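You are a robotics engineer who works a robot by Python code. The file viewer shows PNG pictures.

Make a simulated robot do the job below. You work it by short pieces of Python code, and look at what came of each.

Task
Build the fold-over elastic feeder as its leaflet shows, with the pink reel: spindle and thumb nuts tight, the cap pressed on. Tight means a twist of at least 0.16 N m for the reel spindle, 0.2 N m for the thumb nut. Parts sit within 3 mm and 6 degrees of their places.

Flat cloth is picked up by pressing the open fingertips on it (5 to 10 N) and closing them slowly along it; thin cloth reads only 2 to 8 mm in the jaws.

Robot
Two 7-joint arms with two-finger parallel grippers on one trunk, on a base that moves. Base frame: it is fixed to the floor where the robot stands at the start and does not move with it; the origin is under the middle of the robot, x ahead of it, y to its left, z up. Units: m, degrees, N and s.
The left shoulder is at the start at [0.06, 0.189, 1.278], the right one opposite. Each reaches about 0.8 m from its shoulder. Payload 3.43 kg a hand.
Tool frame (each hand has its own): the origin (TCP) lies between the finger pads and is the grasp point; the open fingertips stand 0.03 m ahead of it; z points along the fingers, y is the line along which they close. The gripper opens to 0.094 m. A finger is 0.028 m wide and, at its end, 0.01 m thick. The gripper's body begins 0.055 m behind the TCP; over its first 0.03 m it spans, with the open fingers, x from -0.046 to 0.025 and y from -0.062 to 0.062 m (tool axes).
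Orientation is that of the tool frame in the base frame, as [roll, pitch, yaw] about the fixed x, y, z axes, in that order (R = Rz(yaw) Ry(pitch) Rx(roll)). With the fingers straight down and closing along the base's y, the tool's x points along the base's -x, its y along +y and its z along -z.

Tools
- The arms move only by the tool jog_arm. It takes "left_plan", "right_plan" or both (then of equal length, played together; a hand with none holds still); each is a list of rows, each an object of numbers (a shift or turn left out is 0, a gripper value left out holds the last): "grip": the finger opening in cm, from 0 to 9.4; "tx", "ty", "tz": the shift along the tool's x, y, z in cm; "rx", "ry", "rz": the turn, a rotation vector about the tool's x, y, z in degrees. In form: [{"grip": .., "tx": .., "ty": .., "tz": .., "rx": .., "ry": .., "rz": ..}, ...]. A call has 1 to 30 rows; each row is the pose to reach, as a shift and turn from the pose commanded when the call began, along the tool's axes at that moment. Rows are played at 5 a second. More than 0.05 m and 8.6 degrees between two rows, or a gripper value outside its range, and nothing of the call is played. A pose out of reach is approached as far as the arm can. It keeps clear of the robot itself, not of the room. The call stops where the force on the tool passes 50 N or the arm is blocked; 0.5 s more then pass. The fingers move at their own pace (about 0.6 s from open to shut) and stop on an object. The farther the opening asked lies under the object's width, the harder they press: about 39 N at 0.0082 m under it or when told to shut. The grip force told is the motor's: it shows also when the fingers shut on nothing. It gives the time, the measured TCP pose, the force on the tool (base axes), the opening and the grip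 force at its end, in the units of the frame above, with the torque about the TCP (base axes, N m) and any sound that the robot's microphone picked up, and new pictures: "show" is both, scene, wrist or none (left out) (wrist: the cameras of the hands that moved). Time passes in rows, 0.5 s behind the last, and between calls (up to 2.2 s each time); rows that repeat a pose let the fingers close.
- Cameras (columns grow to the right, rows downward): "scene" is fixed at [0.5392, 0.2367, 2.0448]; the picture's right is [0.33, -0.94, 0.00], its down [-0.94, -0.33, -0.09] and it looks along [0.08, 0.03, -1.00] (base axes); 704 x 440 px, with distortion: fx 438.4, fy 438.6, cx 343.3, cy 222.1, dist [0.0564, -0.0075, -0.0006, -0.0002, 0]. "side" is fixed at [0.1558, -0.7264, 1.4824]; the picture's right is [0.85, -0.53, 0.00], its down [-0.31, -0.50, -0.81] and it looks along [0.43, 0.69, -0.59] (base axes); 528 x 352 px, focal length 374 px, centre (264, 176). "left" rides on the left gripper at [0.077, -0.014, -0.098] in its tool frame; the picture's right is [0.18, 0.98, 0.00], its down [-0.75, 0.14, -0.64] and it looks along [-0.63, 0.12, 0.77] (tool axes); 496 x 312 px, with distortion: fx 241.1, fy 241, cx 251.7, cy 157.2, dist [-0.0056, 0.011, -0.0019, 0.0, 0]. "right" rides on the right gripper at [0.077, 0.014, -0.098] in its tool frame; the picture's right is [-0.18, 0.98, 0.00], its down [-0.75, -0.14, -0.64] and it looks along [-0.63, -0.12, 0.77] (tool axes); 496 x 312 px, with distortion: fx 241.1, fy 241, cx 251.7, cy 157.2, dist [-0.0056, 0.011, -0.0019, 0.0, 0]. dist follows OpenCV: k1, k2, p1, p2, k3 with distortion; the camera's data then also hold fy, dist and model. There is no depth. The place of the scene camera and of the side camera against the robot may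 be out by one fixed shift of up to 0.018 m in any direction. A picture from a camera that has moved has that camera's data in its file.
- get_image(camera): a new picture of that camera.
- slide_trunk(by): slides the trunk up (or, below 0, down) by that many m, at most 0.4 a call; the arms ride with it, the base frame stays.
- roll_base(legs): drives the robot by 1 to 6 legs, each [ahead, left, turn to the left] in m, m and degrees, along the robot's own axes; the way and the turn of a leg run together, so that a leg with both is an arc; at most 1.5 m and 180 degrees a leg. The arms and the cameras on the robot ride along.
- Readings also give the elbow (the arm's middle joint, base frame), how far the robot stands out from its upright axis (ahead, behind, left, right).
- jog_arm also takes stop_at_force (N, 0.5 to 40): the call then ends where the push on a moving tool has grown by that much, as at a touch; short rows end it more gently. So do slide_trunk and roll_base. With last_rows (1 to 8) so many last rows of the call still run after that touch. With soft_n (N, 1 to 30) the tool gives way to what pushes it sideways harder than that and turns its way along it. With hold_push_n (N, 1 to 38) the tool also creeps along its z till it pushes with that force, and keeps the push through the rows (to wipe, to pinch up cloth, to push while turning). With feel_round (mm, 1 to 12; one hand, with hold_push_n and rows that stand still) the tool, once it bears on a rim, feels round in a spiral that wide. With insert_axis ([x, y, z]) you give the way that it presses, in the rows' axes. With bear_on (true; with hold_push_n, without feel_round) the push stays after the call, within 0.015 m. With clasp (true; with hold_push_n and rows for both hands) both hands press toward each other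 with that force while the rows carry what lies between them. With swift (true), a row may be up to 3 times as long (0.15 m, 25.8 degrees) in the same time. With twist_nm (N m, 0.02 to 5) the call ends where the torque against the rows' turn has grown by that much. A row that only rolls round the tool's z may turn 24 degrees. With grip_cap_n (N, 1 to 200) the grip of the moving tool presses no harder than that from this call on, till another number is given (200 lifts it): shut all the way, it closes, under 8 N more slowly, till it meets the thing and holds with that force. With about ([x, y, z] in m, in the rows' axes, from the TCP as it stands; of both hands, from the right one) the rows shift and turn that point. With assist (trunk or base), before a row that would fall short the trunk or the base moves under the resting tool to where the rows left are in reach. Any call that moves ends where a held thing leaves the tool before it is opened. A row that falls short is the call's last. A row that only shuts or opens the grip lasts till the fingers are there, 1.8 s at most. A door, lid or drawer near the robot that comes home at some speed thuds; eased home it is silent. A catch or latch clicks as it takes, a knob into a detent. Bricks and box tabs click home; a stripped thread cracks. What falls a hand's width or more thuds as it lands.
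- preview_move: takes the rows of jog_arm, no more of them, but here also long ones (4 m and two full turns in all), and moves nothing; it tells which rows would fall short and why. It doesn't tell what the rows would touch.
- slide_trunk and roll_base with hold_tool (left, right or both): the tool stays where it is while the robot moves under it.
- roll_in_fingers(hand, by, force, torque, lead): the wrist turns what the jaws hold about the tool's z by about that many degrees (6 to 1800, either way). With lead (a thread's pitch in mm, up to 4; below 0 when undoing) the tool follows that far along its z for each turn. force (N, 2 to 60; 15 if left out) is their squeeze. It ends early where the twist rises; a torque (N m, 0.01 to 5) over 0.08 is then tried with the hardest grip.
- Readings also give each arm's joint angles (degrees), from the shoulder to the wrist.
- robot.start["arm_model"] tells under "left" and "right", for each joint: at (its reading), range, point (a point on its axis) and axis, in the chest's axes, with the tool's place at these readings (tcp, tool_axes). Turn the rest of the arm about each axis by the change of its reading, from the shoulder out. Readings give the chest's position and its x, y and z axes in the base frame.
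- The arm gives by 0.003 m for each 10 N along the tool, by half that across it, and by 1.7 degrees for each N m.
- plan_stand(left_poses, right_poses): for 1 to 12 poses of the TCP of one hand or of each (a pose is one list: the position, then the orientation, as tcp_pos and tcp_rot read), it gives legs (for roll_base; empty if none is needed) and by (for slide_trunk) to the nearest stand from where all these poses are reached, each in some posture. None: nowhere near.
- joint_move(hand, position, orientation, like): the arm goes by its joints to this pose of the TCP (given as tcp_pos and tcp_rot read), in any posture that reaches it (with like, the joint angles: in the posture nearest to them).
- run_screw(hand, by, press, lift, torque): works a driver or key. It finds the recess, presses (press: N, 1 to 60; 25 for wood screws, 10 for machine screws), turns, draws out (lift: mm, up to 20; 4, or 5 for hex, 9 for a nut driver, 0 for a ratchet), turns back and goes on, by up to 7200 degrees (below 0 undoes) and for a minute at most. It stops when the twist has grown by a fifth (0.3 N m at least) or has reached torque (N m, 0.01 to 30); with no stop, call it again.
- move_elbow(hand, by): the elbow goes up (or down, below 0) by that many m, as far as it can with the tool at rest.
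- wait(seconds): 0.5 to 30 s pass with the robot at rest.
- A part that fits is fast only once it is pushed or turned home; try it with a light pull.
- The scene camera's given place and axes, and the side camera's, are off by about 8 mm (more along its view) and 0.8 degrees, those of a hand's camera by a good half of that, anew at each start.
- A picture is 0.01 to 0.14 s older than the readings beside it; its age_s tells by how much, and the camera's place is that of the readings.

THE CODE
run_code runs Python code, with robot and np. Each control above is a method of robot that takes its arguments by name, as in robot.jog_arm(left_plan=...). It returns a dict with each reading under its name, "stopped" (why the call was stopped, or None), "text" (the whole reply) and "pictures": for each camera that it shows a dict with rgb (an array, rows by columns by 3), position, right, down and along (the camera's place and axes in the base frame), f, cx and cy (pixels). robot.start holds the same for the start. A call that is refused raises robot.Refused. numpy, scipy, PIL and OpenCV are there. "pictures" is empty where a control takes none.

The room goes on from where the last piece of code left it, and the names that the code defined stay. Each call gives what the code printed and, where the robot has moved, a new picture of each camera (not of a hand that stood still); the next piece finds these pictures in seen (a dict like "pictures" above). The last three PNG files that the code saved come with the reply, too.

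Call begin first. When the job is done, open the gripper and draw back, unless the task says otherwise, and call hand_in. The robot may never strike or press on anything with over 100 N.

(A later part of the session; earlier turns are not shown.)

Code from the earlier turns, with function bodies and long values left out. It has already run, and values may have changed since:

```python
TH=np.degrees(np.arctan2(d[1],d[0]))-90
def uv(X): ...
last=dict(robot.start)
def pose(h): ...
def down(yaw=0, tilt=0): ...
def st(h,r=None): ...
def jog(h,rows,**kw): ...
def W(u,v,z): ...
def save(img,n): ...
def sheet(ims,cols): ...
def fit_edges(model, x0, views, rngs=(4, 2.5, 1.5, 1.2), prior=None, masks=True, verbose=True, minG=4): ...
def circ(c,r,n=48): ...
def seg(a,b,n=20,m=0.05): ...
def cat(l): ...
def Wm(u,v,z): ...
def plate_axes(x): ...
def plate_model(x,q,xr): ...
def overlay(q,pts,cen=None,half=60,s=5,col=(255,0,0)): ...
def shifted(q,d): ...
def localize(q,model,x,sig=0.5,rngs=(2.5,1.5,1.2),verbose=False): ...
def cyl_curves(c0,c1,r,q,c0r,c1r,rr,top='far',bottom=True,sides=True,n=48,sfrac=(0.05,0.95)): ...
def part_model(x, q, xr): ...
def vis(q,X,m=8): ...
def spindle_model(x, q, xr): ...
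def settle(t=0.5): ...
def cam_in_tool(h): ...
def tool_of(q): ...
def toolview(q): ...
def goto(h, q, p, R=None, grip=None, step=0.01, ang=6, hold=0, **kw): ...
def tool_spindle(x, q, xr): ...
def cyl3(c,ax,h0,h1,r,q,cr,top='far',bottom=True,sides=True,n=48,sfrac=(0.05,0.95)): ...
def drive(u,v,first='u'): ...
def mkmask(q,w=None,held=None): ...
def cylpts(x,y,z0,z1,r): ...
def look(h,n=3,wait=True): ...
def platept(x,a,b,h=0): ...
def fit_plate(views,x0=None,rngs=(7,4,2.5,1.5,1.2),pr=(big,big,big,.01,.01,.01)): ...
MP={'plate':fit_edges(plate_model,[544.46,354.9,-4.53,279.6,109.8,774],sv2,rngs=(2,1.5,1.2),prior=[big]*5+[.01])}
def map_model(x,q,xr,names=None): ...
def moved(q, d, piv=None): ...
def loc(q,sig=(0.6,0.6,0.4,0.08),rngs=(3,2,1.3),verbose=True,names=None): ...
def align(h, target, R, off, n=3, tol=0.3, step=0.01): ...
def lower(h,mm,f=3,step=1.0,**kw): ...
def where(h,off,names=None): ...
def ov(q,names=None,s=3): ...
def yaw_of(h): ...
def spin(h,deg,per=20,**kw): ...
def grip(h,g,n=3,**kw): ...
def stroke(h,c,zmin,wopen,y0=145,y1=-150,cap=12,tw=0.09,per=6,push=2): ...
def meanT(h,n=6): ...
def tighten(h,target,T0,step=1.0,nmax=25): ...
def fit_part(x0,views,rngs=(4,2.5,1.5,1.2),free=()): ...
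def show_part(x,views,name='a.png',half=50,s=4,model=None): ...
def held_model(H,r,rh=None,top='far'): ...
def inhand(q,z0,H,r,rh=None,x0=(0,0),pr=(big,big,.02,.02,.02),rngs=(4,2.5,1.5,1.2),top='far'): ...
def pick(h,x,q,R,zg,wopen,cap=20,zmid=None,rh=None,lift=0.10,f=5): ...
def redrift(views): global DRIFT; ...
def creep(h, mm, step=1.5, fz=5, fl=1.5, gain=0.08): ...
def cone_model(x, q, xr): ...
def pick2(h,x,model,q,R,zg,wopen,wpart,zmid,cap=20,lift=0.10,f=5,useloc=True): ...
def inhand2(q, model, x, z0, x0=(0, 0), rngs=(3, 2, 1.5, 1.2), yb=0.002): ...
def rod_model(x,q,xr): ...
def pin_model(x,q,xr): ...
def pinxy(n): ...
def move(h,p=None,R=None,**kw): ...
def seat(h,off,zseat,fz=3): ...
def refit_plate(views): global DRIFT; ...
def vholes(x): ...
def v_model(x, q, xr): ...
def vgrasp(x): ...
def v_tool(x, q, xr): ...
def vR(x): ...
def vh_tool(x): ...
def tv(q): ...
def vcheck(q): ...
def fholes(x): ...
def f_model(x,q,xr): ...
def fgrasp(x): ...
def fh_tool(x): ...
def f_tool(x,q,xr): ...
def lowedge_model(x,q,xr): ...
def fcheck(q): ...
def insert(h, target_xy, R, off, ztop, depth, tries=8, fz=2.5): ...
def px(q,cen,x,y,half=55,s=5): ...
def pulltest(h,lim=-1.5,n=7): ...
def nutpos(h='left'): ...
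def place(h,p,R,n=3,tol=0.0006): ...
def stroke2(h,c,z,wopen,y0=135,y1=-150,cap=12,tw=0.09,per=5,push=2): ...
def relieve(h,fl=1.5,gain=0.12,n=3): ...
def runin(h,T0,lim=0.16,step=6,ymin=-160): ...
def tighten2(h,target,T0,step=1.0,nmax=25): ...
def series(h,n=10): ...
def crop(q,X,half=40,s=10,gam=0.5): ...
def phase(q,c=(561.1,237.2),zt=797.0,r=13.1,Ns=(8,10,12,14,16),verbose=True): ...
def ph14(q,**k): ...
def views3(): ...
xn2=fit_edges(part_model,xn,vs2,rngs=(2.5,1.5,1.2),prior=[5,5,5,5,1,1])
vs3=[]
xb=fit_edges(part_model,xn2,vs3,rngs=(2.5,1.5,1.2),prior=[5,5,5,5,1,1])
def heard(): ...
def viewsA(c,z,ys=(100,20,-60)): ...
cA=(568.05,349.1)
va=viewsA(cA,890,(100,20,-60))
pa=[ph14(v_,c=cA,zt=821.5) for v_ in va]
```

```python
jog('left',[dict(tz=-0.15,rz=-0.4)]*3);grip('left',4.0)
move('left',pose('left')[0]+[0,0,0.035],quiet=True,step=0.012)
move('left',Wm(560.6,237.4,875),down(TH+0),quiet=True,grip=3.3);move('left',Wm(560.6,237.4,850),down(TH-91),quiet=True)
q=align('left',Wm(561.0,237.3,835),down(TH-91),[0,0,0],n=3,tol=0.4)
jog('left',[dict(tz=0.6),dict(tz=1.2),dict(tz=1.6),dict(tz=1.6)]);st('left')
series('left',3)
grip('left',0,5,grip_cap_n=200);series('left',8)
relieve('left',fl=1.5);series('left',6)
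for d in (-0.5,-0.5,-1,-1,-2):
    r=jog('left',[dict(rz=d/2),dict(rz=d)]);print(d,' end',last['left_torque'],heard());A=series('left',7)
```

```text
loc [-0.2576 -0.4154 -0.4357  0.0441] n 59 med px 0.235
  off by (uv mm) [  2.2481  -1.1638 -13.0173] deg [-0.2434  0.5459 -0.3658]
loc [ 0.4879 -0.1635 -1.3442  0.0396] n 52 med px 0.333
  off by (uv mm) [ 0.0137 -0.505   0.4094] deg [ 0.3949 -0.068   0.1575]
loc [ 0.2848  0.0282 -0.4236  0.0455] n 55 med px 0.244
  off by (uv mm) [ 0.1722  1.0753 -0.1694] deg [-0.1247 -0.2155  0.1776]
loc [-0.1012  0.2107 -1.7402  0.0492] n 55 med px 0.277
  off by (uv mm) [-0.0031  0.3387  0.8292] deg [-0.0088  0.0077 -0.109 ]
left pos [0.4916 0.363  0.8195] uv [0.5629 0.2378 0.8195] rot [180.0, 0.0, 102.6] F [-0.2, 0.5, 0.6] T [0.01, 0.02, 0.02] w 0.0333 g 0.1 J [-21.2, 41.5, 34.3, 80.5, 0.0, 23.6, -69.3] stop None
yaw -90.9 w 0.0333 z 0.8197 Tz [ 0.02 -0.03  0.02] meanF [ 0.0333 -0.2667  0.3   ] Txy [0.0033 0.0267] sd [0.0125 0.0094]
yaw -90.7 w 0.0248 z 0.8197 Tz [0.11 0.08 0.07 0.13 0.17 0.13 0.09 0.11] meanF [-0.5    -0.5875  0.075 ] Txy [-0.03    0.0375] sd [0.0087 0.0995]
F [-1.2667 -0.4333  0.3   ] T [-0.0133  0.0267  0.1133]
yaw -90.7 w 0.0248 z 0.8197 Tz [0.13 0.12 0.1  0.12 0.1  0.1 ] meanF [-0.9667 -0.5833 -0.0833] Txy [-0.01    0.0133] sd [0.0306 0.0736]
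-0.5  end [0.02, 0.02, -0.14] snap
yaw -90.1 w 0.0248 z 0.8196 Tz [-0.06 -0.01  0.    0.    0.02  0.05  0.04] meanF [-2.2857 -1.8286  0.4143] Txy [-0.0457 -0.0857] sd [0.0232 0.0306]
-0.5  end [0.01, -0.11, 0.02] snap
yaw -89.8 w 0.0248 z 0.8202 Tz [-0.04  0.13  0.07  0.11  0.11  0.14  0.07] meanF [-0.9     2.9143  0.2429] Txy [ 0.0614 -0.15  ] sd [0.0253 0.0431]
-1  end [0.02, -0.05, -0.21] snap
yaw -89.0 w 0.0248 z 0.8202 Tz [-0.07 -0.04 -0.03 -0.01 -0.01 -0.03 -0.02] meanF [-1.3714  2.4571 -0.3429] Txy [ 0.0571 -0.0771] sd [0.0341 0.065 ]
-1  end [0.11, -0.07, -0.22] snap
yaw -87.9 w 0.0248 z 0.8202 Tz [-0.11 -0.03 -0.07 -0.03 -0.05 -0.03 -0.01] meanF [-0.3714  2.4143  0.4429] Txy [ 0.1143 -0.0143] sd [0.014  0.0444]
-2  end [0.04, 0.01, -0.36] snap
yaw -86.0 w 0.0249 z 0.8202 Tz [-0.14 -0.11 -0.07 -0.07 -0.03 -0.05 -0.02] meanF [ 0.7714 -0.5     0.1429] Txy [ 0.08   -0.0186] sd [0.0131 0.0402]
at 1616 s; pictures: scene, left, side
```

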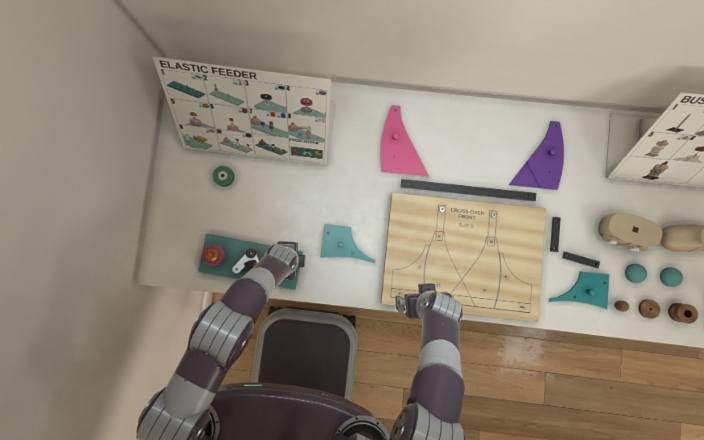

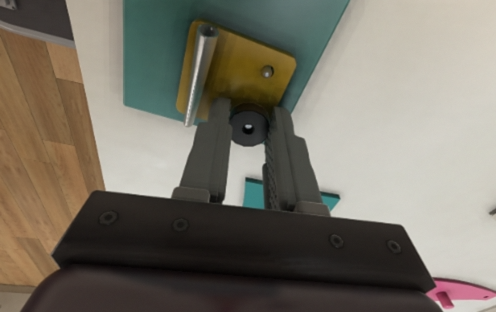

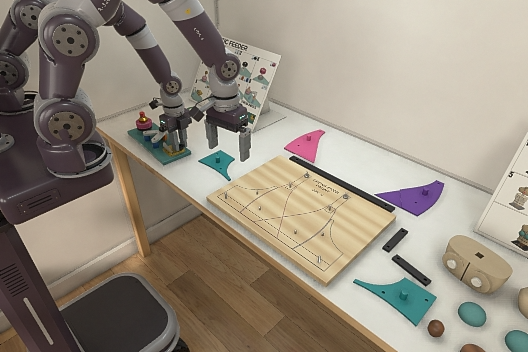

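```python
LOG=[]
def probe(h,d,n,rest=3,stop=None):
    for i in range(n):
        r=jog(h,[dict(rz=d/2),dict(rz=d)]);e=last[h+'_torque'][2];A=[]
        for k in range(rest):
            settle();A.append(np.r_[last[h+'_torque'],last[h+'_wrist_force']])
        A=np.array(A);F=A[:,3:].mean(0);LOG.append((yaw_of(h),e,A[:,2],last[h+'_gripper_width'],F))
        print('yaw %.1f end %.2f'%(yaw_of(h),e),'rest',A[:,2],'w',last[h+'_gripper_width'],'z',last[h+'_tcp_pos'][2],'F',np.round(F,1),'sdTxy',np.round(A[:,:2].std(0),2),heard())
        if stop is not None and stop(e,A[:,2]):return True
        if np.hypot(F[0],F[1])>4:
            dd=pose(h)[1].T@np.array([F[0],F[1],0])*0.1;jog(h,[dict(tx=dd[0]/10,ty=dd[1]/10)]*2)
probe('left',-3,25)
```

```text
yaw -82.9 end -0.35 rest [-0.17 -0.09 -0.04] w 0.0246 z 0.8202 F [-0.2  1.7 -0.1] sdTxy [0.   0.02] snap
yaw -80.0 end -0.31 rest [-0.13 -0.08 -0.05] w 0.0246 z 0.8202 F [-1.9 -1.5  0. ] sdTxy [0.03 0.03] snap
yaw -76.9 end -0.38 rest [-0.24 -0.08 -0.06] w 0.0246 z 0.8202 F [ 0.5 -0.9  0.2] sdTxy [0.02 0.02] snap
yaw -73.8 end -0.28 rest [-0.17 -0.11 -0.03] w 0.0246 z 0.8203 F [ 1.2  2.7 -0.1] sdTxy [0.02 0.05] snap
yaw -70.8 end -0.40 rest [-0.18 -0.09 -0.03] w 0.0246 z 0.8203 F [-2.3 -1.7  0.2] sdTxy [0.03 0.01] snap
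yaw -67.9 end -0.28 rest [-0.13 -0.08 -0.01] w 0.0246 z 0.8203 F [-1.7 -2.2  0.6] sdTxy [0. 0.] snap
yaw -65.1 end -0.15 rest [-0.12 -0.04 -0.02] w 0.0246 z 0.8203 F [ 1.4 -0.5  0.4] sdTxy [0.01 0.03] snap
yaw -61.9 end -0.40 rest [-0.16 -0.07 -0.04] w 0.0246 z 0.8204 F [-2.2  2.   0.4] sdTxy [0.07 0.05] snap
yaw -58.9 end -0.28 rest [-0.26 -0.09 -0.01] w 0.0246 z 0.8203 F [-2.8  2.3 -0.3] sdTxy [0.02 0.02] snap
yaw -55.8 end -0.39 rest [-0.1  -0.02 -0.02] w 0.0246 z 0.8204 F [-1.9 -1.  -0. ] sdTxy [0.04 0.01] snap
yaw -53.1 end -0.35 rest [-0.12  0.   -0.03] w 0.0246 z 0.8204 F [1.3 0.1 0. ] sdTxy [0.01 0.02] snap
yaw -49.9 end -0.27 rest [-0.18  0.   -0.11] w 0.0246 z 0.8204 F [-1.7 -2.5 -0.2] sdTxy [0.04 0.02] snap
yaw -47.2 end -0.34 rest [-0.09 -0.05 -0.07] w 0.0246 z 0.8204 F [-1.8 -1.8  0. ] sdTxy [0.04 0.04] snap
yaw -43.9 end -0.25 rest [-0.13 -0.03 -0.03] w 0.0246 z 0.8204 F [-2.5 -1.8  0.3] sdTxy [0.02 0.04] snap
yaw -41.0 end -0.32 rest [-0.11 -0.02 -0.04] w 0.0246 z 0.8205 F [-2.3 -0.8  0.1] sdTxy [0.11 0.04] snap
yaw -38.1 end -0.24 rest [-0.11 -0.08  0.01] w 0.0246 z 0.8205 F [-1.9 -2.9  0.5] sdTxy [0.03 0.05] snap
yaw -34.8 end -0.28 rest [-0.09 -0.11 -0.02] w 0.0246 z 0.8205 F [-2.9 -2.   0. ] sdTxy [0.02 0.  ] snap
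yaw -31.9 end -0.21 rest [-0.19 -0.07 -0.04] w 0.0246 z 0.8205 F [-2.6 -1.2 -0.3] sdTxy [0.03 0.03] snap
yaw -29.0 end -0.30 rest [-0.1  -0.07 -0.13] w 0.0246 z 0.8205 F [-2.8 -1.9 -0.5] sdTxy [0.09 0.03] snap
yaw -25.9 end -0.21 rest [-0.2  -0.05  0.03] w 0.0246 z 0.8206 F [-3.4 -2.1  0.4] sdTxy [0.11 0.04] snap
yaw -23.0 end -0.20 rest [-0.05 -0.03  0.01] w 0.0246 z 0.8207 F [-3.5 -1.4  2.5] sdTxy [0.04 0.04] snap
yaw -19.9 end -0.22 rest [-0.13 -0.07 -0.07] w 0.0246 z 0.8207 F [-3.4 -2.2  0.6] sdTxy [0.06 0.01] snap
yaw -17.0 end -0.25 rest [-0.07 -0.03 -0.03] w 0.0246 z 0.8207 F [ 1.1 -0.5  0.1] sdTxy [0.01 0.01] snap
yaw -14.1 end -0.27 rest [-0.09 -0.09 -0.03] w 0.0246 z 0.8207 F [ 1.  -0.5 -0. ] sdTxy [0.01 0.01] snap
yaw -11.0 end -0.19 rest [-0.1  -0.03 -0.03] w 0.0246 z 0.8207 F [ 0.9 -0.6 -0.2] sdTxy [0.02 0.03] snap
at 1672 s; pictures: scene, left, side
```

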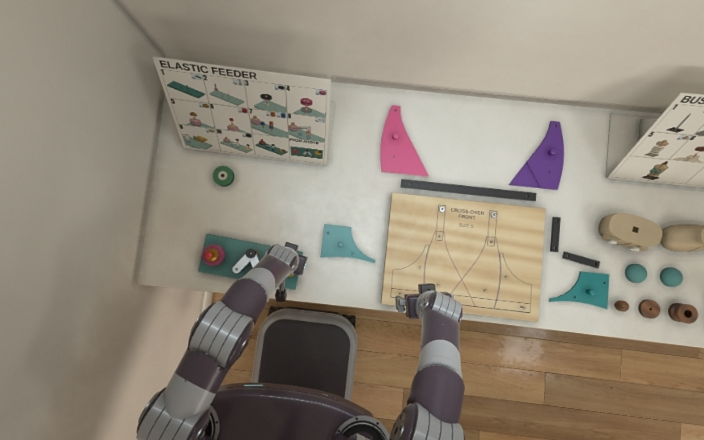

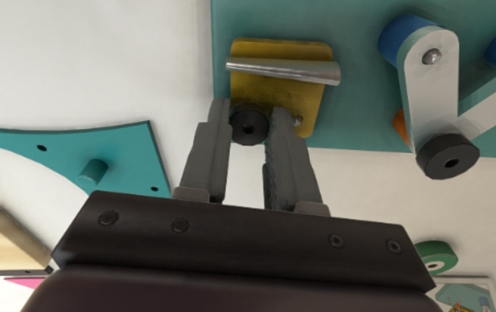

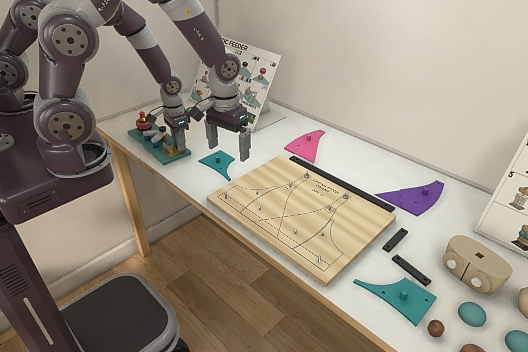

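```python
probe('left',-6,24,rest=2)
```

```text
yaw -4.8 end -0.22 rest [-0.14 -0.05] w 0.0246 z 0.8207 F [ 1.3 -0.5 -0.4] sdTxy [0.01 0.02] snap
yaw 1.0 end -0.22 rest [-0.05 -0.05] w 0.0246 z 0.8207 F [ 0.8  0.  -0.6] sdTxy [0.02 0.02] snap
yaw 7.0 end -0.21 rest [-0.08 -0.07] w 0.0246 z 0.8207 F [1.4 0.4 2.3] sdTxy [0.   0.01] snap
yaw 13.4 end -0.15 rest [-0.04 -0.08] w 0.0246 z 0.8207 F [ 3.4  0.4 -0. ] sdTxy [0.02 0.09] snap
yaw 19.0 end -0.10 rest [-0.08 -0.02] w 0.0246 z 0.8207 F [ 1.3 -0.9  2.8] sdTxy [0.   0.02] snap
yaw 25.0 end -0.16 rest [-0.03  0.  ] w 0.0246 z 0.8207 F [ 1.2 -0.3  0.2] sdTxy [0.02 0.01] snap
yaw 31.2 end -0.13 rest [-0.04 -0.02] w 0.0246 z 0.8208 F [1.4 0.1 1. ] sdTxy [0.02 0.02] snap
yaw 37.3 end -0.09 rest [-0.06 -0.08] w 0.0246 z 0.8208 F [ 2.8  0.6 -0.2] sdTxy [0.01 0.03] snap
yaw 42.8 end -0.12 rest [-0.08 -0.05] w 0.0246 z 0.8208 F [ 1.4 -0.8  0.3] sdTxy [0.   0.01] snap
yaw 49.2 end -0.12 rest [-0.05 -0.01] w 0.0246 z 0.8208 F [ 3.9  0.4 -0.6] sdTxy [0.02 0.  ] snap
yaw 55.0 end -0.09 rest [-0.06 -0.05] w 0.0246 z 0.8196 F [ 2.7 -1.4  0.2] sdTxy [0.02 0.03] snap
yaw 61.2 end -0.12 rest [-0.06 -0.03] w 0.0246 z 0.8196 F [ 1.7 -0.3  0.2] sdTxy [0.01 0.04] snap
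yaw 66.9 end -0.08 rest [ 0.01 -0.06] w 0.0246 z 0.8196 F [ 1.4 -0.2  0.8] sdTxy [0.02 0.01] snap
yaw 73.2 end -0.14 rest [-0.03 -0.04] w 0.0246 z 0.8196 F [-0.5 -5.6  0.1] sdTxy [0.02 0.02] snap
yaw 79.0 end -0.06 rest [-0.04 -0.02] w 0.0246 z 0.8196 F [ 2.  -0.4  0.4] sdTxy [0.   0.02] snap
yaw 85.3 end -0.04 rest [-0.02 -0.06] w 0.0246 z 0.8196 F [ 0.8 -0.1  2.6] sdTxy [0. 0.] snap
yaw 91.1 end -0.06 rest [ 0.   -0.05] w 0.0246 z 0.8196 F [ 1.4 -0.4  2.2] sdTxy [0. 0.] snap
yaw 96.8 end -0.08 rest [-0.04  0.02] w 0.0246 z 0.8197 F [ 1.5 -1.   0.1] sdTxy [0.01 0.02] snap
yaw 103.0 end -0.04 rest [-0.05  0.  ] w 0.0246 z 0.8197 F [ 1.1 -0.2 -0.4] sdTxy [0.01 0.  ] snap
yaw 109.1 end -0.03 rest [ 0.01 -0.05] w 0.0246 z 0.8197 F [3.8 0.7 0.5] sdTxy [0.   0.01] snap
yaw 114.9 end -0.06 rest [-0.04 -0.02] w 0.0246 z 0.8197 F [3.  0.2 0.4] sdTxy [0.02 0.06] snap
yaw 120.9 end -0.03 rest [ 0.04 -0.01] w 0.0246 z 0.8197 F [ 3.4  1.1 -0. ] sdTxy [0.   0.02] snap
yaw 127.1 end -0.06 rest [-0.03  0.  ] w 0.0246 z 0.8197 F [2.9 0.8 0.3] sdTxy [0.02 0.01] snap
yaw 133.0 end -0.04 rest [-0.04 -0.07] w 0.0246 z 0.8197 F [2.8 3.6 0. ] sdTxy [0.01 0.  ] snap
at 1713 s; pictures: scene, left, side
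```

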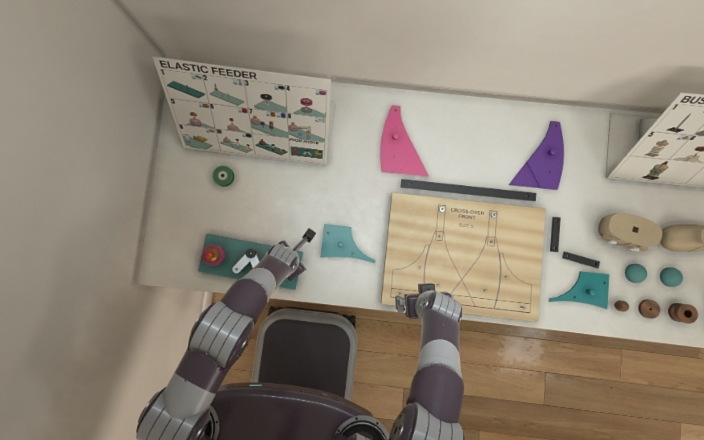

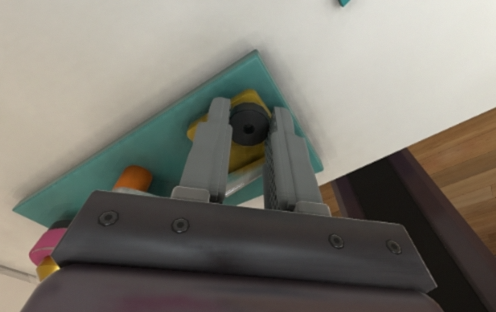

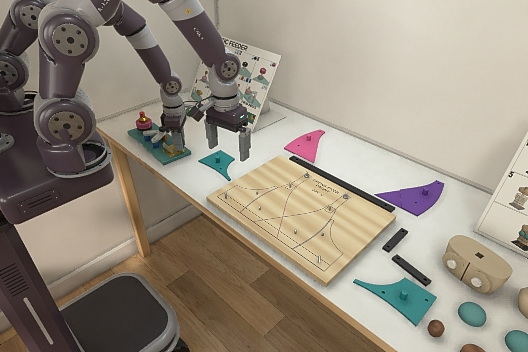

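```python
relieve('left',fl=1.5)
probe('left',4,26,rest=2,stop=lambda e,r: r.mean()>0.25)
```

```text
F [ 1.1667 -0.6333 -0.2667] T [ 0.0333 -0.0767  0.0233]
yaw 129.2 end 0.05 rest [-0.01  0.01] w 0.0246 z 0.8197 F [ 1.4 -1.2 -0.2] sdTxy [0.   0.01] snap
yaw 125.2 end 0.06 rest [ 0.06 -0.01] w 0.0246 z 0.8197 F [ 0.9 -0.8  0.2] sdTxy [0.   0.02] snap
yaw 121.1 end -0.01 rest [-0.02  0.03] w 0.0246 z 0.8197 F [ 1.9 -1.2 -0.2] sdTxy [0.02 0.02] snap
yaw 117.0 end 0.02 rest [0.01 0.02] w 0.0246 z 0.8197 F [ 1.6 -4.8 -0.1] sdTxy [0.02 0.04] snap
yaw 113.2 end 0.01 rest [-0.01  0.04] w 0.0245 z 0.8196 F [0.  3.  0.4] sdTxy [0. 0.] snap
yaw 109.0 end 0.10 rest [-0.01  0.03] w 0.0245 z 0.8196 F [ 0.9 -1.1 -0.1] sdTxy [0.01 0.01] snap
yaw 105.2 end 0.06 rest [ 0.03 -0.01] w 0.0245 z 0.8196 F [0.9 2.8 2.6] sdTxy [0.02 0.05] snap
yaw 101.2 end 0.06 rest [0.01 0.02] w 0.0245 z 0.8196 F [-1.9 -2.  -0.1] sdTxy [0.01 0.02] snap
yaw 97.2 end 0.04 rest [0.02 0.07] w 0.0245 z 0.8196 F [ 0.4 -0.2 -0.4] sdTxy [0.02 0.01] snap
yaw 93.2 end 0.09 rest [0.08 0.04] w 0.0245 z 0.8196 F [-1.8 -1.8  0. ] sdTxy [0.   0.01] snap
yaw 89.1 end 0.10 rest [0.07 0.06] w 0.0245 z 0.8196 F [-2.  -2.   0.4] sdTxy [0.02 0.03] snap
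yaw 85.1 end 0.11 rest [0.05 0.04] w 0.0245 z 0.8196 F [-2.2 -2.4 -1. ] sdTxy [0.01 0.  ] snap
yaw 81.1 end 0.07 rest [0.07 0.  ] w 0.0245 z 0.8196 F [-2.8 -1.7  1.8] sdTxy [0.02 0.02] snap
yaw 77.2 end 0.10 rest [0.04 0.06] w 0.0245 z 0.8196 F [ 0.4 -0.6  2. ] sdTxy [0.01 0.02] snap
yaw 73.3 end 0.05 rest [0.04 0.04] w 0.0245 z 0.8196 F [ 0.2 -1.1 -0.2] sdTxy [0.02 0.  ] snap
yaw 69.3 end 0.08 rest [0.04 0.03] w 0.0245 z 0.8195 F [ 1.  -0.2 -0.5] sdTxy [0.   0.02] snap
yaw 65.2 end 0.12 rest [0.07 0.08] w 0.0245 z 0.8195 F [1.1 0.1 0. ] sdTxy [0.   0.01] snap
yaw 61.2 end 0.14 rest [0.09 0.05] w 0.0245 z 0.8195 F [ 1.4 -0.4 -0.2] sdTxy [0.   0.04] snap
yaw 57.3 end 0.11 rest [0.05 0.05] w 0.0245 z 0.8195 F [ 0.8 -0.6  0.6] sdTxy [0.   0.01] snap
yaw 53.3 end 0.17 rest [0.1  0.04] w 0.0245 z 0.8195 F [ 1.4 -1.  -0.2] sdTxy [0.01 0.01] snap
yaw 49.4 end 0.16 rest [0.07 0.06] w 0.0245 z 0.8195 F [ 0.9 -0.5  0.2] sdTxy [0.02 0.01] snap
yaw 45.2 end 0.11 rest [0.07 0.  ] w 0.0245 z 0.8195 F [-2.6 -1.8  1.2] sdTxy [0.01 0.08] snap
yaw 41.1 end 0.15 rest [0.11 0.06] w 0.0245 z 0.8195 F [-1.9 -2.7 -0.2] sdTxy [0.02 0.  ] snap
yaw 37.2 end 0.13 rest [0.06 0.02] w 0.0245 z 0.8195 F [-1.8 -2.3 -0.2] sdTxy [0.02 0.01] snap
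yaw 33.3 end 0.14 rest [0.08 0.11] w 0.0245 z 0.8195 F [-2.  -2.4 -0.6] sdTxy [0.01 0.02] snap
yaw 29.1 end 0.18 rest [0.12 0.08] w 0.0245 z 0.8195 F [-2.6 -2.2 -0.4] sdTxy [0.01 0.02] snap
at 1760 s; pictures: scene, left, side
```

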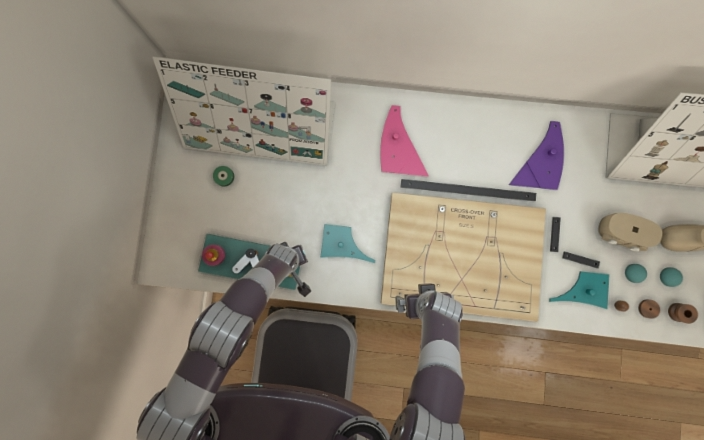

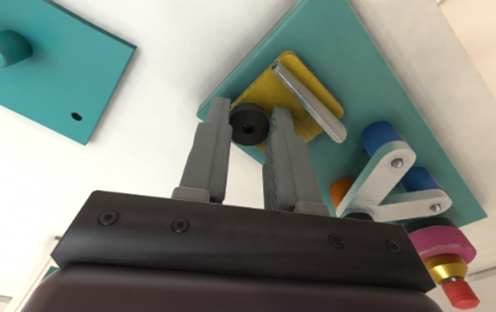

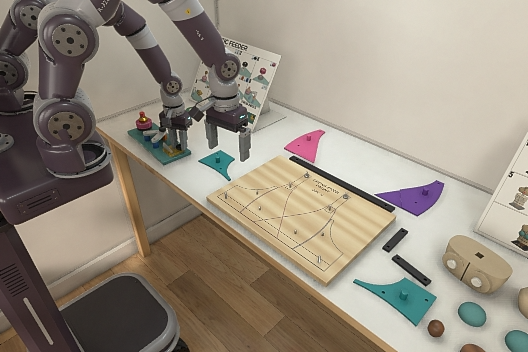

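```python
for k,v in list(globals().items()):
    if isinstance(v,np.ndarray) and v.ndim==1 and 3<=v.size<=14 and v.dtype.kind=='f' and np.any((v>755)&(v<860)): print(k,v)
print(MP.keys())
for k in ('fo','vb','low'):
    v=MP[k];print(k,v if not isinstance(v,(list,tuple)) or len(v)<10 else len(v))
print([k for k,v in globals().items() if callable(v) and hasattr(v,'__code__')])
```

```text
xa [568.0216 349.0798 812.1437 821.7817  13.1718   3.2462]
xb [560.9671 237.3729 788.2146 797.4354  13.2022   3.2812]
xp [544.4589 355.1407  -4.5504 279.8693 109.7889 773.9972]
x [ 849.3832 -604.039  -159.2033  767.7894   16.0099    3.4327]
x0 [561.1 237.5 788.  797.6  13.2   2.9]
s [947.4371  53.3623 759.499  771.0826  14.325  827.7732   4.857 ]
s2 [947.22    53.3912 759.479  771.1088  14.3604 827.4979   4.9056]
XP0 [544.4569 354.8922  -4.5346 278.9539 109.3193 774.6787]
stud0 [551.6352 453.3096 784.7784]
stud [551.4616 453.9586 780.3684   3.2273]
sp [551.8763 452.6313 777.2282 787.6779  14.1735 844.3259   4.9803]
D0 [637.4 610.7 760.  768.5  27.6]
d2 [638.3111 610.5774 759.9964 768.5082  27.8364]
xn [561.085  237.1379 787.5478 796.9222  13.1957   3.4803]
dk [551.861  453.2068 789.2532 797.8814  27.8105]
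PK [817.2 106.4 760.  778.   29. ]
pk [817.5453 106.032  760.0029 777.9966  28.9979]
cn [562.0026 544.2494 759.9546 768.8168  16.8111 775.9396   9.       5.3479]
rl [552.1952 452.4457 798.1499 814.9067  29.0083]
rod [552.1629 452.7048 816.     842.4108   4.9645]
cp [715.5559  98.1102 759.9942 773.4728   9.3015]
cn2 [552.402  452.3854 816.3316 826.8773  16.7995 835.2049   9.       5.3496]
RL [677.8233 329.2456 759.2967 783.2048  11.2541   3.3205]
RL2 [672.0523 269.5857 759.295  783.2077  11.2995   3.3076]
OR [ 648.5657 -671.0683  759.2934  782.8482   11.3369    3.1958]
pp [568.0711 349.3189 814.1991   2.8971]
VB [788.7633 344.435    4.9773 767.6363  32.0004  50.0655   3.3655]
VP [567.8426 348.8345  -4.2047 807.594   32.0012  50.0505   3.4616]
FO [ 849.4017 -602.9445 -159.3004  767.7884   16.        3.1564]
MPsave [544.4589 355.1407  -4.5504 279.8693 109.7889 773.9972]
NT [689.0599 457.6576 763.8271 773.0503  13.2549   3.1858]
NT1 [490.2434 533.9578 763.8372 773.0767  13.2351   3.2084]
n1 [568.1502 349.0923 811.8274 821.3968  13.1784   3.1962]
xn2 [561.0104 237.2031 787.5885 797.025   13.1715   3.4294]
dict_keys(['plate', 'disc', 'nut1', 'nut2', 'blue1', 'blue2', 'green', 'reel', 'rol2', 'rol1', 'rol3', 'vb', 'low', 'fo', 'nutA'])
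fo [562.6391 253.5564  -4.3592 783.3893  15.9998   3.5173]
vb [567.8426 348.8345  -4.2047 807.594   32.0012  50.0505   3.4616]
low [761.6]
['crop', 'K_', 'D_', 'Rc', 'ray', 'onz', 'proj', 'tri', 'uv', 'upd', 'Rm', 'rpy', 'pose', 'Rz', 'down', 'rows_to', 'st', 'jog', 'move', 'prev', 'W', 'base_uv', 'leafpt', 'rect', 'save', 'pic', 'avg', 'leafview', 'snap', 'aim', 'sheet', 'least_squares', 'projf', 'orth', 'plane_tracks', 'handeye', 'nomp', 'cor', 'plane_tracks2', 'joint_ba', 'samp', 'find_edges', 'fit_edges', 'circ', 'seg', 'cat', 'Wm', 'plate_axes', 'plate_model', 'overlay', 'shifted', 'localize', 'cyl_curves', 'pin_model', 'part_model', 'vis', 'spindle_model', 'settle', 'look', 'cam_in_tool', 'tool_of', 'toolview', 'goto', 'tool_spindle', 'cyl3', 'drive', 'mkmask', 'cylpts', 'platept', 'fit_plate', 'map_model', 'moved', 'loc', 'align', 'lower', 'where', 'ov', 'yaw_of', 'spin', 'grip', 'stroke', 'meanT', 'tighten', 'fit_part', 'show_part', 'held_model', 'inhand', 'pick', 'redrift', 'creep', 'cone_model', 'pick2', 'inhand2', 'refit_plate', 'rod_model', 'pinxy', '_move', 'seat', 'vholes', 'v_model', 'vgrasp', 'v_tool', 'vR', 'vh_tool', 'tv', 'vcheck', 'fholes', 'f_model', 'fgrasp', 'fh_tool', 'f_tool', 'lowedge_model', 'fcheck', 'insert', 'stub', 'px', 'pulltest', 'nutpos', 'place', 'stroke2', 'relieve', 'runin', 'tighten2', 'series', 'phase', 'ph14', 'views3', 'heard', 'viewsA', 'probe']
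at 1760 s; pictures: none, as the robot has not moved
```

```python
def spin2(h,deg,per=6,lead=1.0,**kw):
    r=None
    while abs(deg)>1e-6:
        d=float(np.clip(deg,-min(120,30*per),min(120,30*per)));n=int(np.ceil(abs(d)/per))
        r=jog(h,[dict(rz=d*i/n,tz=d*i/n/360*lead/10) for i in range(1,n+1)],**kw);deg-=d
        if r['stopped']:break
    return r
spin2('left',yaw_of('left')-138);st('left');back=138-105
for k in range(3):
    grip('left',3.25);spin('left',yaw_of('left')+170.6,per=15)
    place('left',Wm(561.0,237.5,819.5+0.86*k),down(TH-170.6),n=3)
    grip('left',0,5,grip_cap_n=20);st('left');relieve('left',fl=2,n=2)
    y=yaw_of('left');spin2('left',y-138,per=8);back+=yaw_of('left')-y;st('left');print('back',back)
print(pulltest('left'))
```

```text
left pos [0.49   0.3624 0.8197] uv [0.5612 0.2376 0.8197] rot [-180.0, -0.2, -28.6] F [0.1, -1.2, 0.6] T [-0.02, -0.02, -0.04] w 0.0245 g 38.7 J [-21.2, 41.3, 34.2, 80.8, 0.2, 23.4, 159.3] stop None
left pos [0.489  0.3621 0.8199] uv [0.5602 0.2376 0.8199] rot [-179.7, -0.1, 23.4] F [-2.5, 1.6, 0.2] T [-0.03, -0.02, -0.01] w 0.0258 g 18.1 J [-21.5, 41.4, 34.6, 80.1, -0.6, 24.0, -147.7] stop None
F [-0.5     2.7667 -0.3   ] T [-0.0367 -0.0367 -0.    ]
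left pos [0.488  0.3621 0.8215] uv [0.5592 0.2378 0.8215] rot [-179.8, 0.3, -28.4] F [0.5, 3.2, 0.2] T [-0.05, 0.01, -0.08] w 0.0258 g 18.8 J [-21.5, 40.7, 35.6, 79.5, -0.7, 24.3, 160.5] stop None
back 341.29999999999995
left pos [0.4894 0.3621 0.8205] uv [0.5606 0.2375 0.8205] rot [-180.0, 0.0, 22.9] F [1.6, -3.6, -0.1] T [-0.01, -0.04, 0.02] w 0.0257 g 18.6 J [-21.2, 40.8, 35.1, 80.2, 0.3, 23.8, -149.3] stop None
F [ 1.4667 -0.7     2.3333] T [-0.03   -0.0367  0.02  ]
left pos [0.4899 0.3627 0.8209] uv [0.5612 0.2379 0.8209] rot [-179.9, -0.4, -28.4] F [1.5, -0.7, 3.2] T [-0.04, -0.04, -0.03] w 0.0252 g 17.3 J [-21.2, 40.8, 34.9, 80.6, 0.2, 23.3, 159.5] stop None
back 650.0
left pos [0.4899 0.3623 0.82  ] uv [0.5611 0.2375 0.82  ] rot [179.9, 0.2, 22.8] F [-2.6, -2.0, -0.1] T [-0.05, 0.02, -0.01] w 0.026 g 19.3 J [-21.1, 41.2, 34.8, 80.1, 0.6, 23.9, -149.7] stop None
F [-1.9667 -2.4    -0.2   ] T [-0.0467  0.0367 -0.01  ]
left pos [0.4892 0.3623 0.8219] uv [0.5604 0.2377 0.8219] rot [-180.0, 0.1, -28.4] F [1.3, 0.0, -1.0] T [-0.01, -0.01, -0.01] w 0.026 g 19.1 J [-21.2, 40.9, 34.9, 80.4, 0.0, 23.8, 159.7] stop None
back 958.8
   [0.4892, 0.3623, 0.8219] [1.18, -0.77, -2.75]
True
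at 1835 s; pictures: scene, left, side
```

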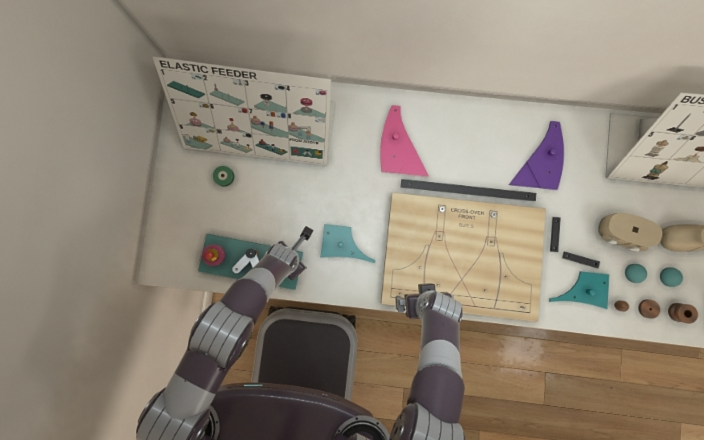

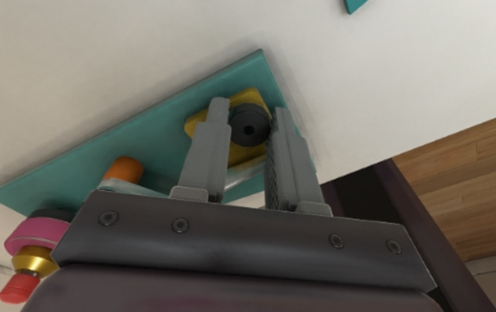

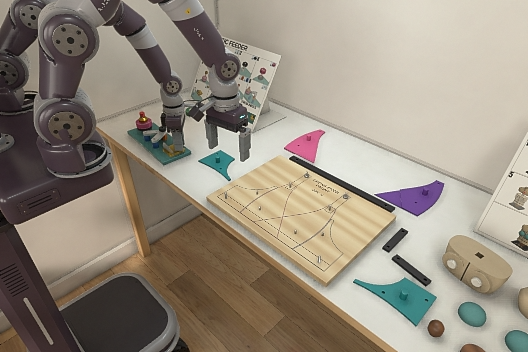

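```python
def pull2(h,lim=-1.8,n=5):
    k=0
    for i in range(n):
        r=jog(h,[dict(tz=-0.06)]*4);k+=1;f=last[h+'_mean force'][2]
        if f<lim:
            jog(h,[dict(tz=0.05)]*3);return True,k,f
    return False,k,f
free=False
for k in range(2):
    grip('left',3.25);spin('left',yaw_of('left')+162,per=15)
    place('left',Wm(561.0,237.5,821.5+0.85*k),down(TH-162),n=3)
    grip('left',0,5,grip_cap_n=25);st('left');relieve('left',fl=2,n=2)
    for j in range(6):
        y=yaw_of('left');spin2('left',-50,per=8);back+=yaw_of('left')-y
        held=pull2('left');print('back',round(back),held,last['left_tcp_pos'][2],last['left_gripper_width'],heard())
        if not held[0]:free=True;break
    if free:break
st('left')
```

```text
left pos [0.4898 0.3618 0.8216] uv [0.5609 0.2371 0.8216] rot [179.9, 0.4, 31.4] F [-2.3, -0.8, 2.4] T [-0.01, 0.04, -0.02] w 0.0247 g 23.3 J [-21.0, 40.9, 35.1, 79.7, 1.1, 24.5, -141.7] stop None
F [ 0.9333 -0.4     2.5   ] T [0.0067 0.0233 0.0033]
back 1009 (True, 3, -2.69) 0.8217 0.0247 snap
back 1059 (True, 1, -3.36) 0.8211 0.0247 snap
back 1109 (True, 1, -3.74) 0.8212 0.0247 snap
back 1159 (True, 1, -3.17) 0.8214 0.0247 snap
back 1209 (True, 1, -3.53) 0.8221 0.0247 snap
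back 1259 (True, 1, -3.6) 0.8223 0.0247 snap
left pos [0.4899 0.3621 0.8214] uv [0.5611 0.2373 0.8214] rot [179.7, -0.2, 31.4] F [-1.9, -1.8, 0.4] T [-0.07, 0.01, 0.03] w 0.0261 g 22.1 J [-21.2, 40.5, 35.3, 80.3, 0.3, 23.4, -140.9] stop None
F [ 0.7 -0.1 -0.1] T [-0.05   -0.03    0.0167]
back 1309 (True, 3, -3.24) 0.8216 0.0261 snap
back 1359 (True, 1, -2.92) 0.8218 0.026 snap
back 1409 (False, 5, -0.43) 0.8268 0.026 snap
left pos [0.4907 0.3616 0.8268] uv [0.5617 0.2367 0.8268] rot [-179.9, 0.1, -178.7] F [0.1, -0.3, -0.6] T [-0.01, 0.0, 0.0] w 0.026 g 22.2 J [-21.3, 40.0, 34.9, 80.6, 0.3, 24.2, 9.3] stop None
at 1899 s; pictures: scene, left, side
```

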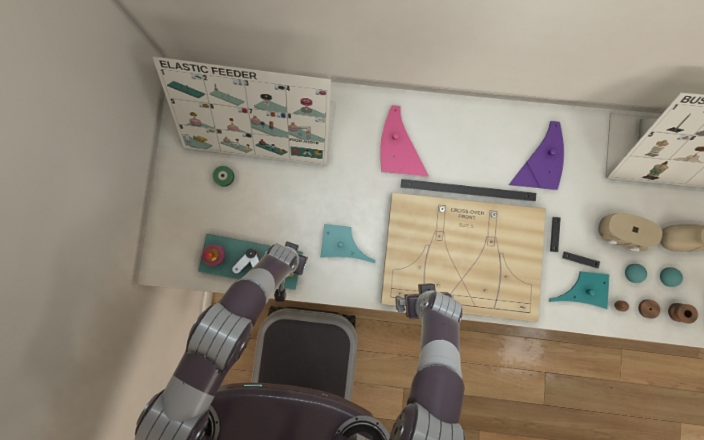

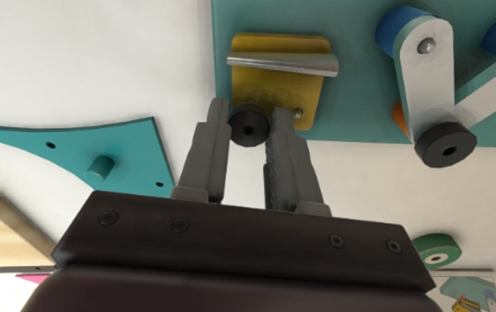

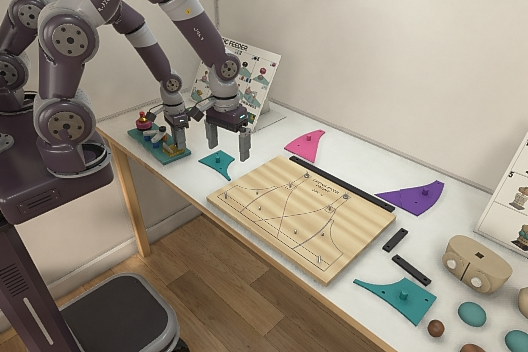

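```python
e=np.array([561.1,237.3,0])-np.r_[uv(pose('left')[0])[:2]*1000,0];d=pose('left')[1].T@W(*e)
jog('left',[dict(tx=d[0]/10,ty=d[1]/10,tz=0.05)]*3);st('left')
creep('left',8,step=1.0,fz=2,fl=1.2,gain=0.12);st('left')
```

```text
left pos [0.4892 0.3621 0.8268] uv [0.5604 0.2375 0.8268] rot [-179.9, 0.1, -178.7] F [-0.1, 0.4, -0.5] T [-0.03, 0.06, 0.04] w 0.026 g 22.1 J [-21.2, 39.9, 35.0, 80.7, 0.3, 24.1, 9.2] stop None
  z 0.8268 uv [560.958  237.7782] F [ 1.1  0.  -0.8] T [-0.01, -0.01, 0.02]
  z 0.8252 uv [560.8302 238.529 ] F [ 0.6 -1.   0.1] T [-0.01, -0.04, -0.01]
  z 0.8231 uv [561.2802 236.9806] F [ 2.4 -0.5  0.1] T [0.03, -0.09, -0.02]
  z 0.822 uv [560.5925 237.969 ] F [1.3 0.1 0.7] T [0.0, -0.05, 0.0]
  z 0.822 uv [560.5925 237.969 ] F [0.8 0.2 2.3] T [0.05, -0.05, 0.03]
left pos [0.4893 0.3626 0.822 ] uv [0.5606 0.238  0.822 ] rot [-179.9, 0.3, -178.7] F [0.8, 0.2, 2.3] T [0.05, -0.05, 0.03] w 0.0258 g 21.7 J [-21.2, 40.5, 35.2, 80.4, 0.3, 23.5, 9.2] stop None
at 1903 s; pictures: scene, left, side
```

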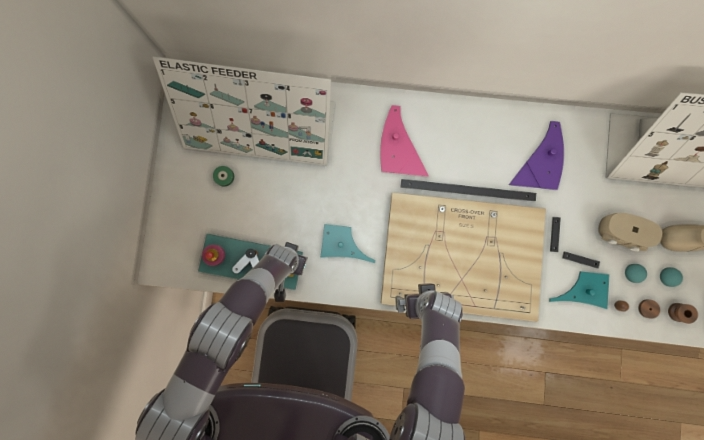

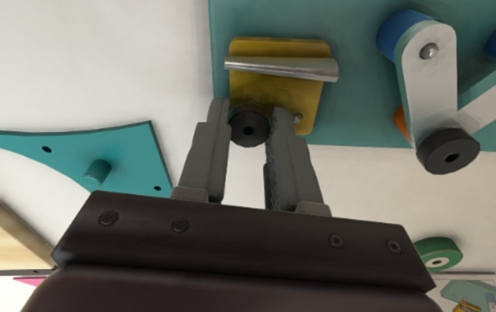

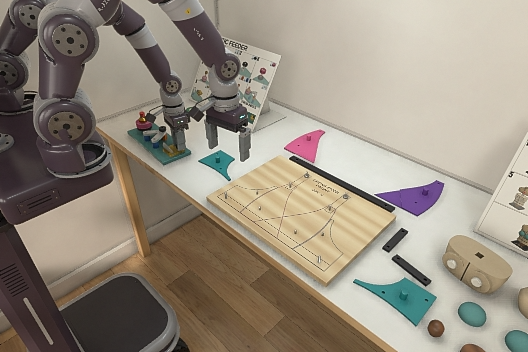

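```python
jog('left',[dict(tz=-0.04)]*2);grip('left',3.3)
move('left',pose('left')[0]+[0,0,0.04],quiet=True,step=0.012);grip('left',8)
vs4=[]
for y,uu,vv in ((0,560,252),(90,545,235),(-90,545,270)):
    move('left',Wm(uu,vv,862),down(TH+y),quiet=True);vs4.append(loc(look('left',n=6)))
save(sheet([crop(v_,Wm(548,252,783),half=70,s=4,gam=0.7) for v_ in vs4],3),'a.png')
xf=fit_edges(f_model,MP['fo'],vs4,rngs=(2.5,1.5,1.2));print(MP['fo'])
```

```text
loc [ 0.2304  0.0428 -0.5806  0.0863] n 191 med px 0.138
loc [ 1.0865  0.6586 -0.4819 -0.0564] n 131 med px 0.164
loc [-0.2211 -0.5952 -0.4496  0.2337] n 100 med px 0.22
fit [563.2225 252.5081  -0.5126 783.0212  16.8549   3.6537] n [27, 24, 33] med px 0.118
[562.6391 253.5564  -4.3592 783.3893  15.9998   3.5173]
at 1919 s; pictures: scene, left, side, a.png
```

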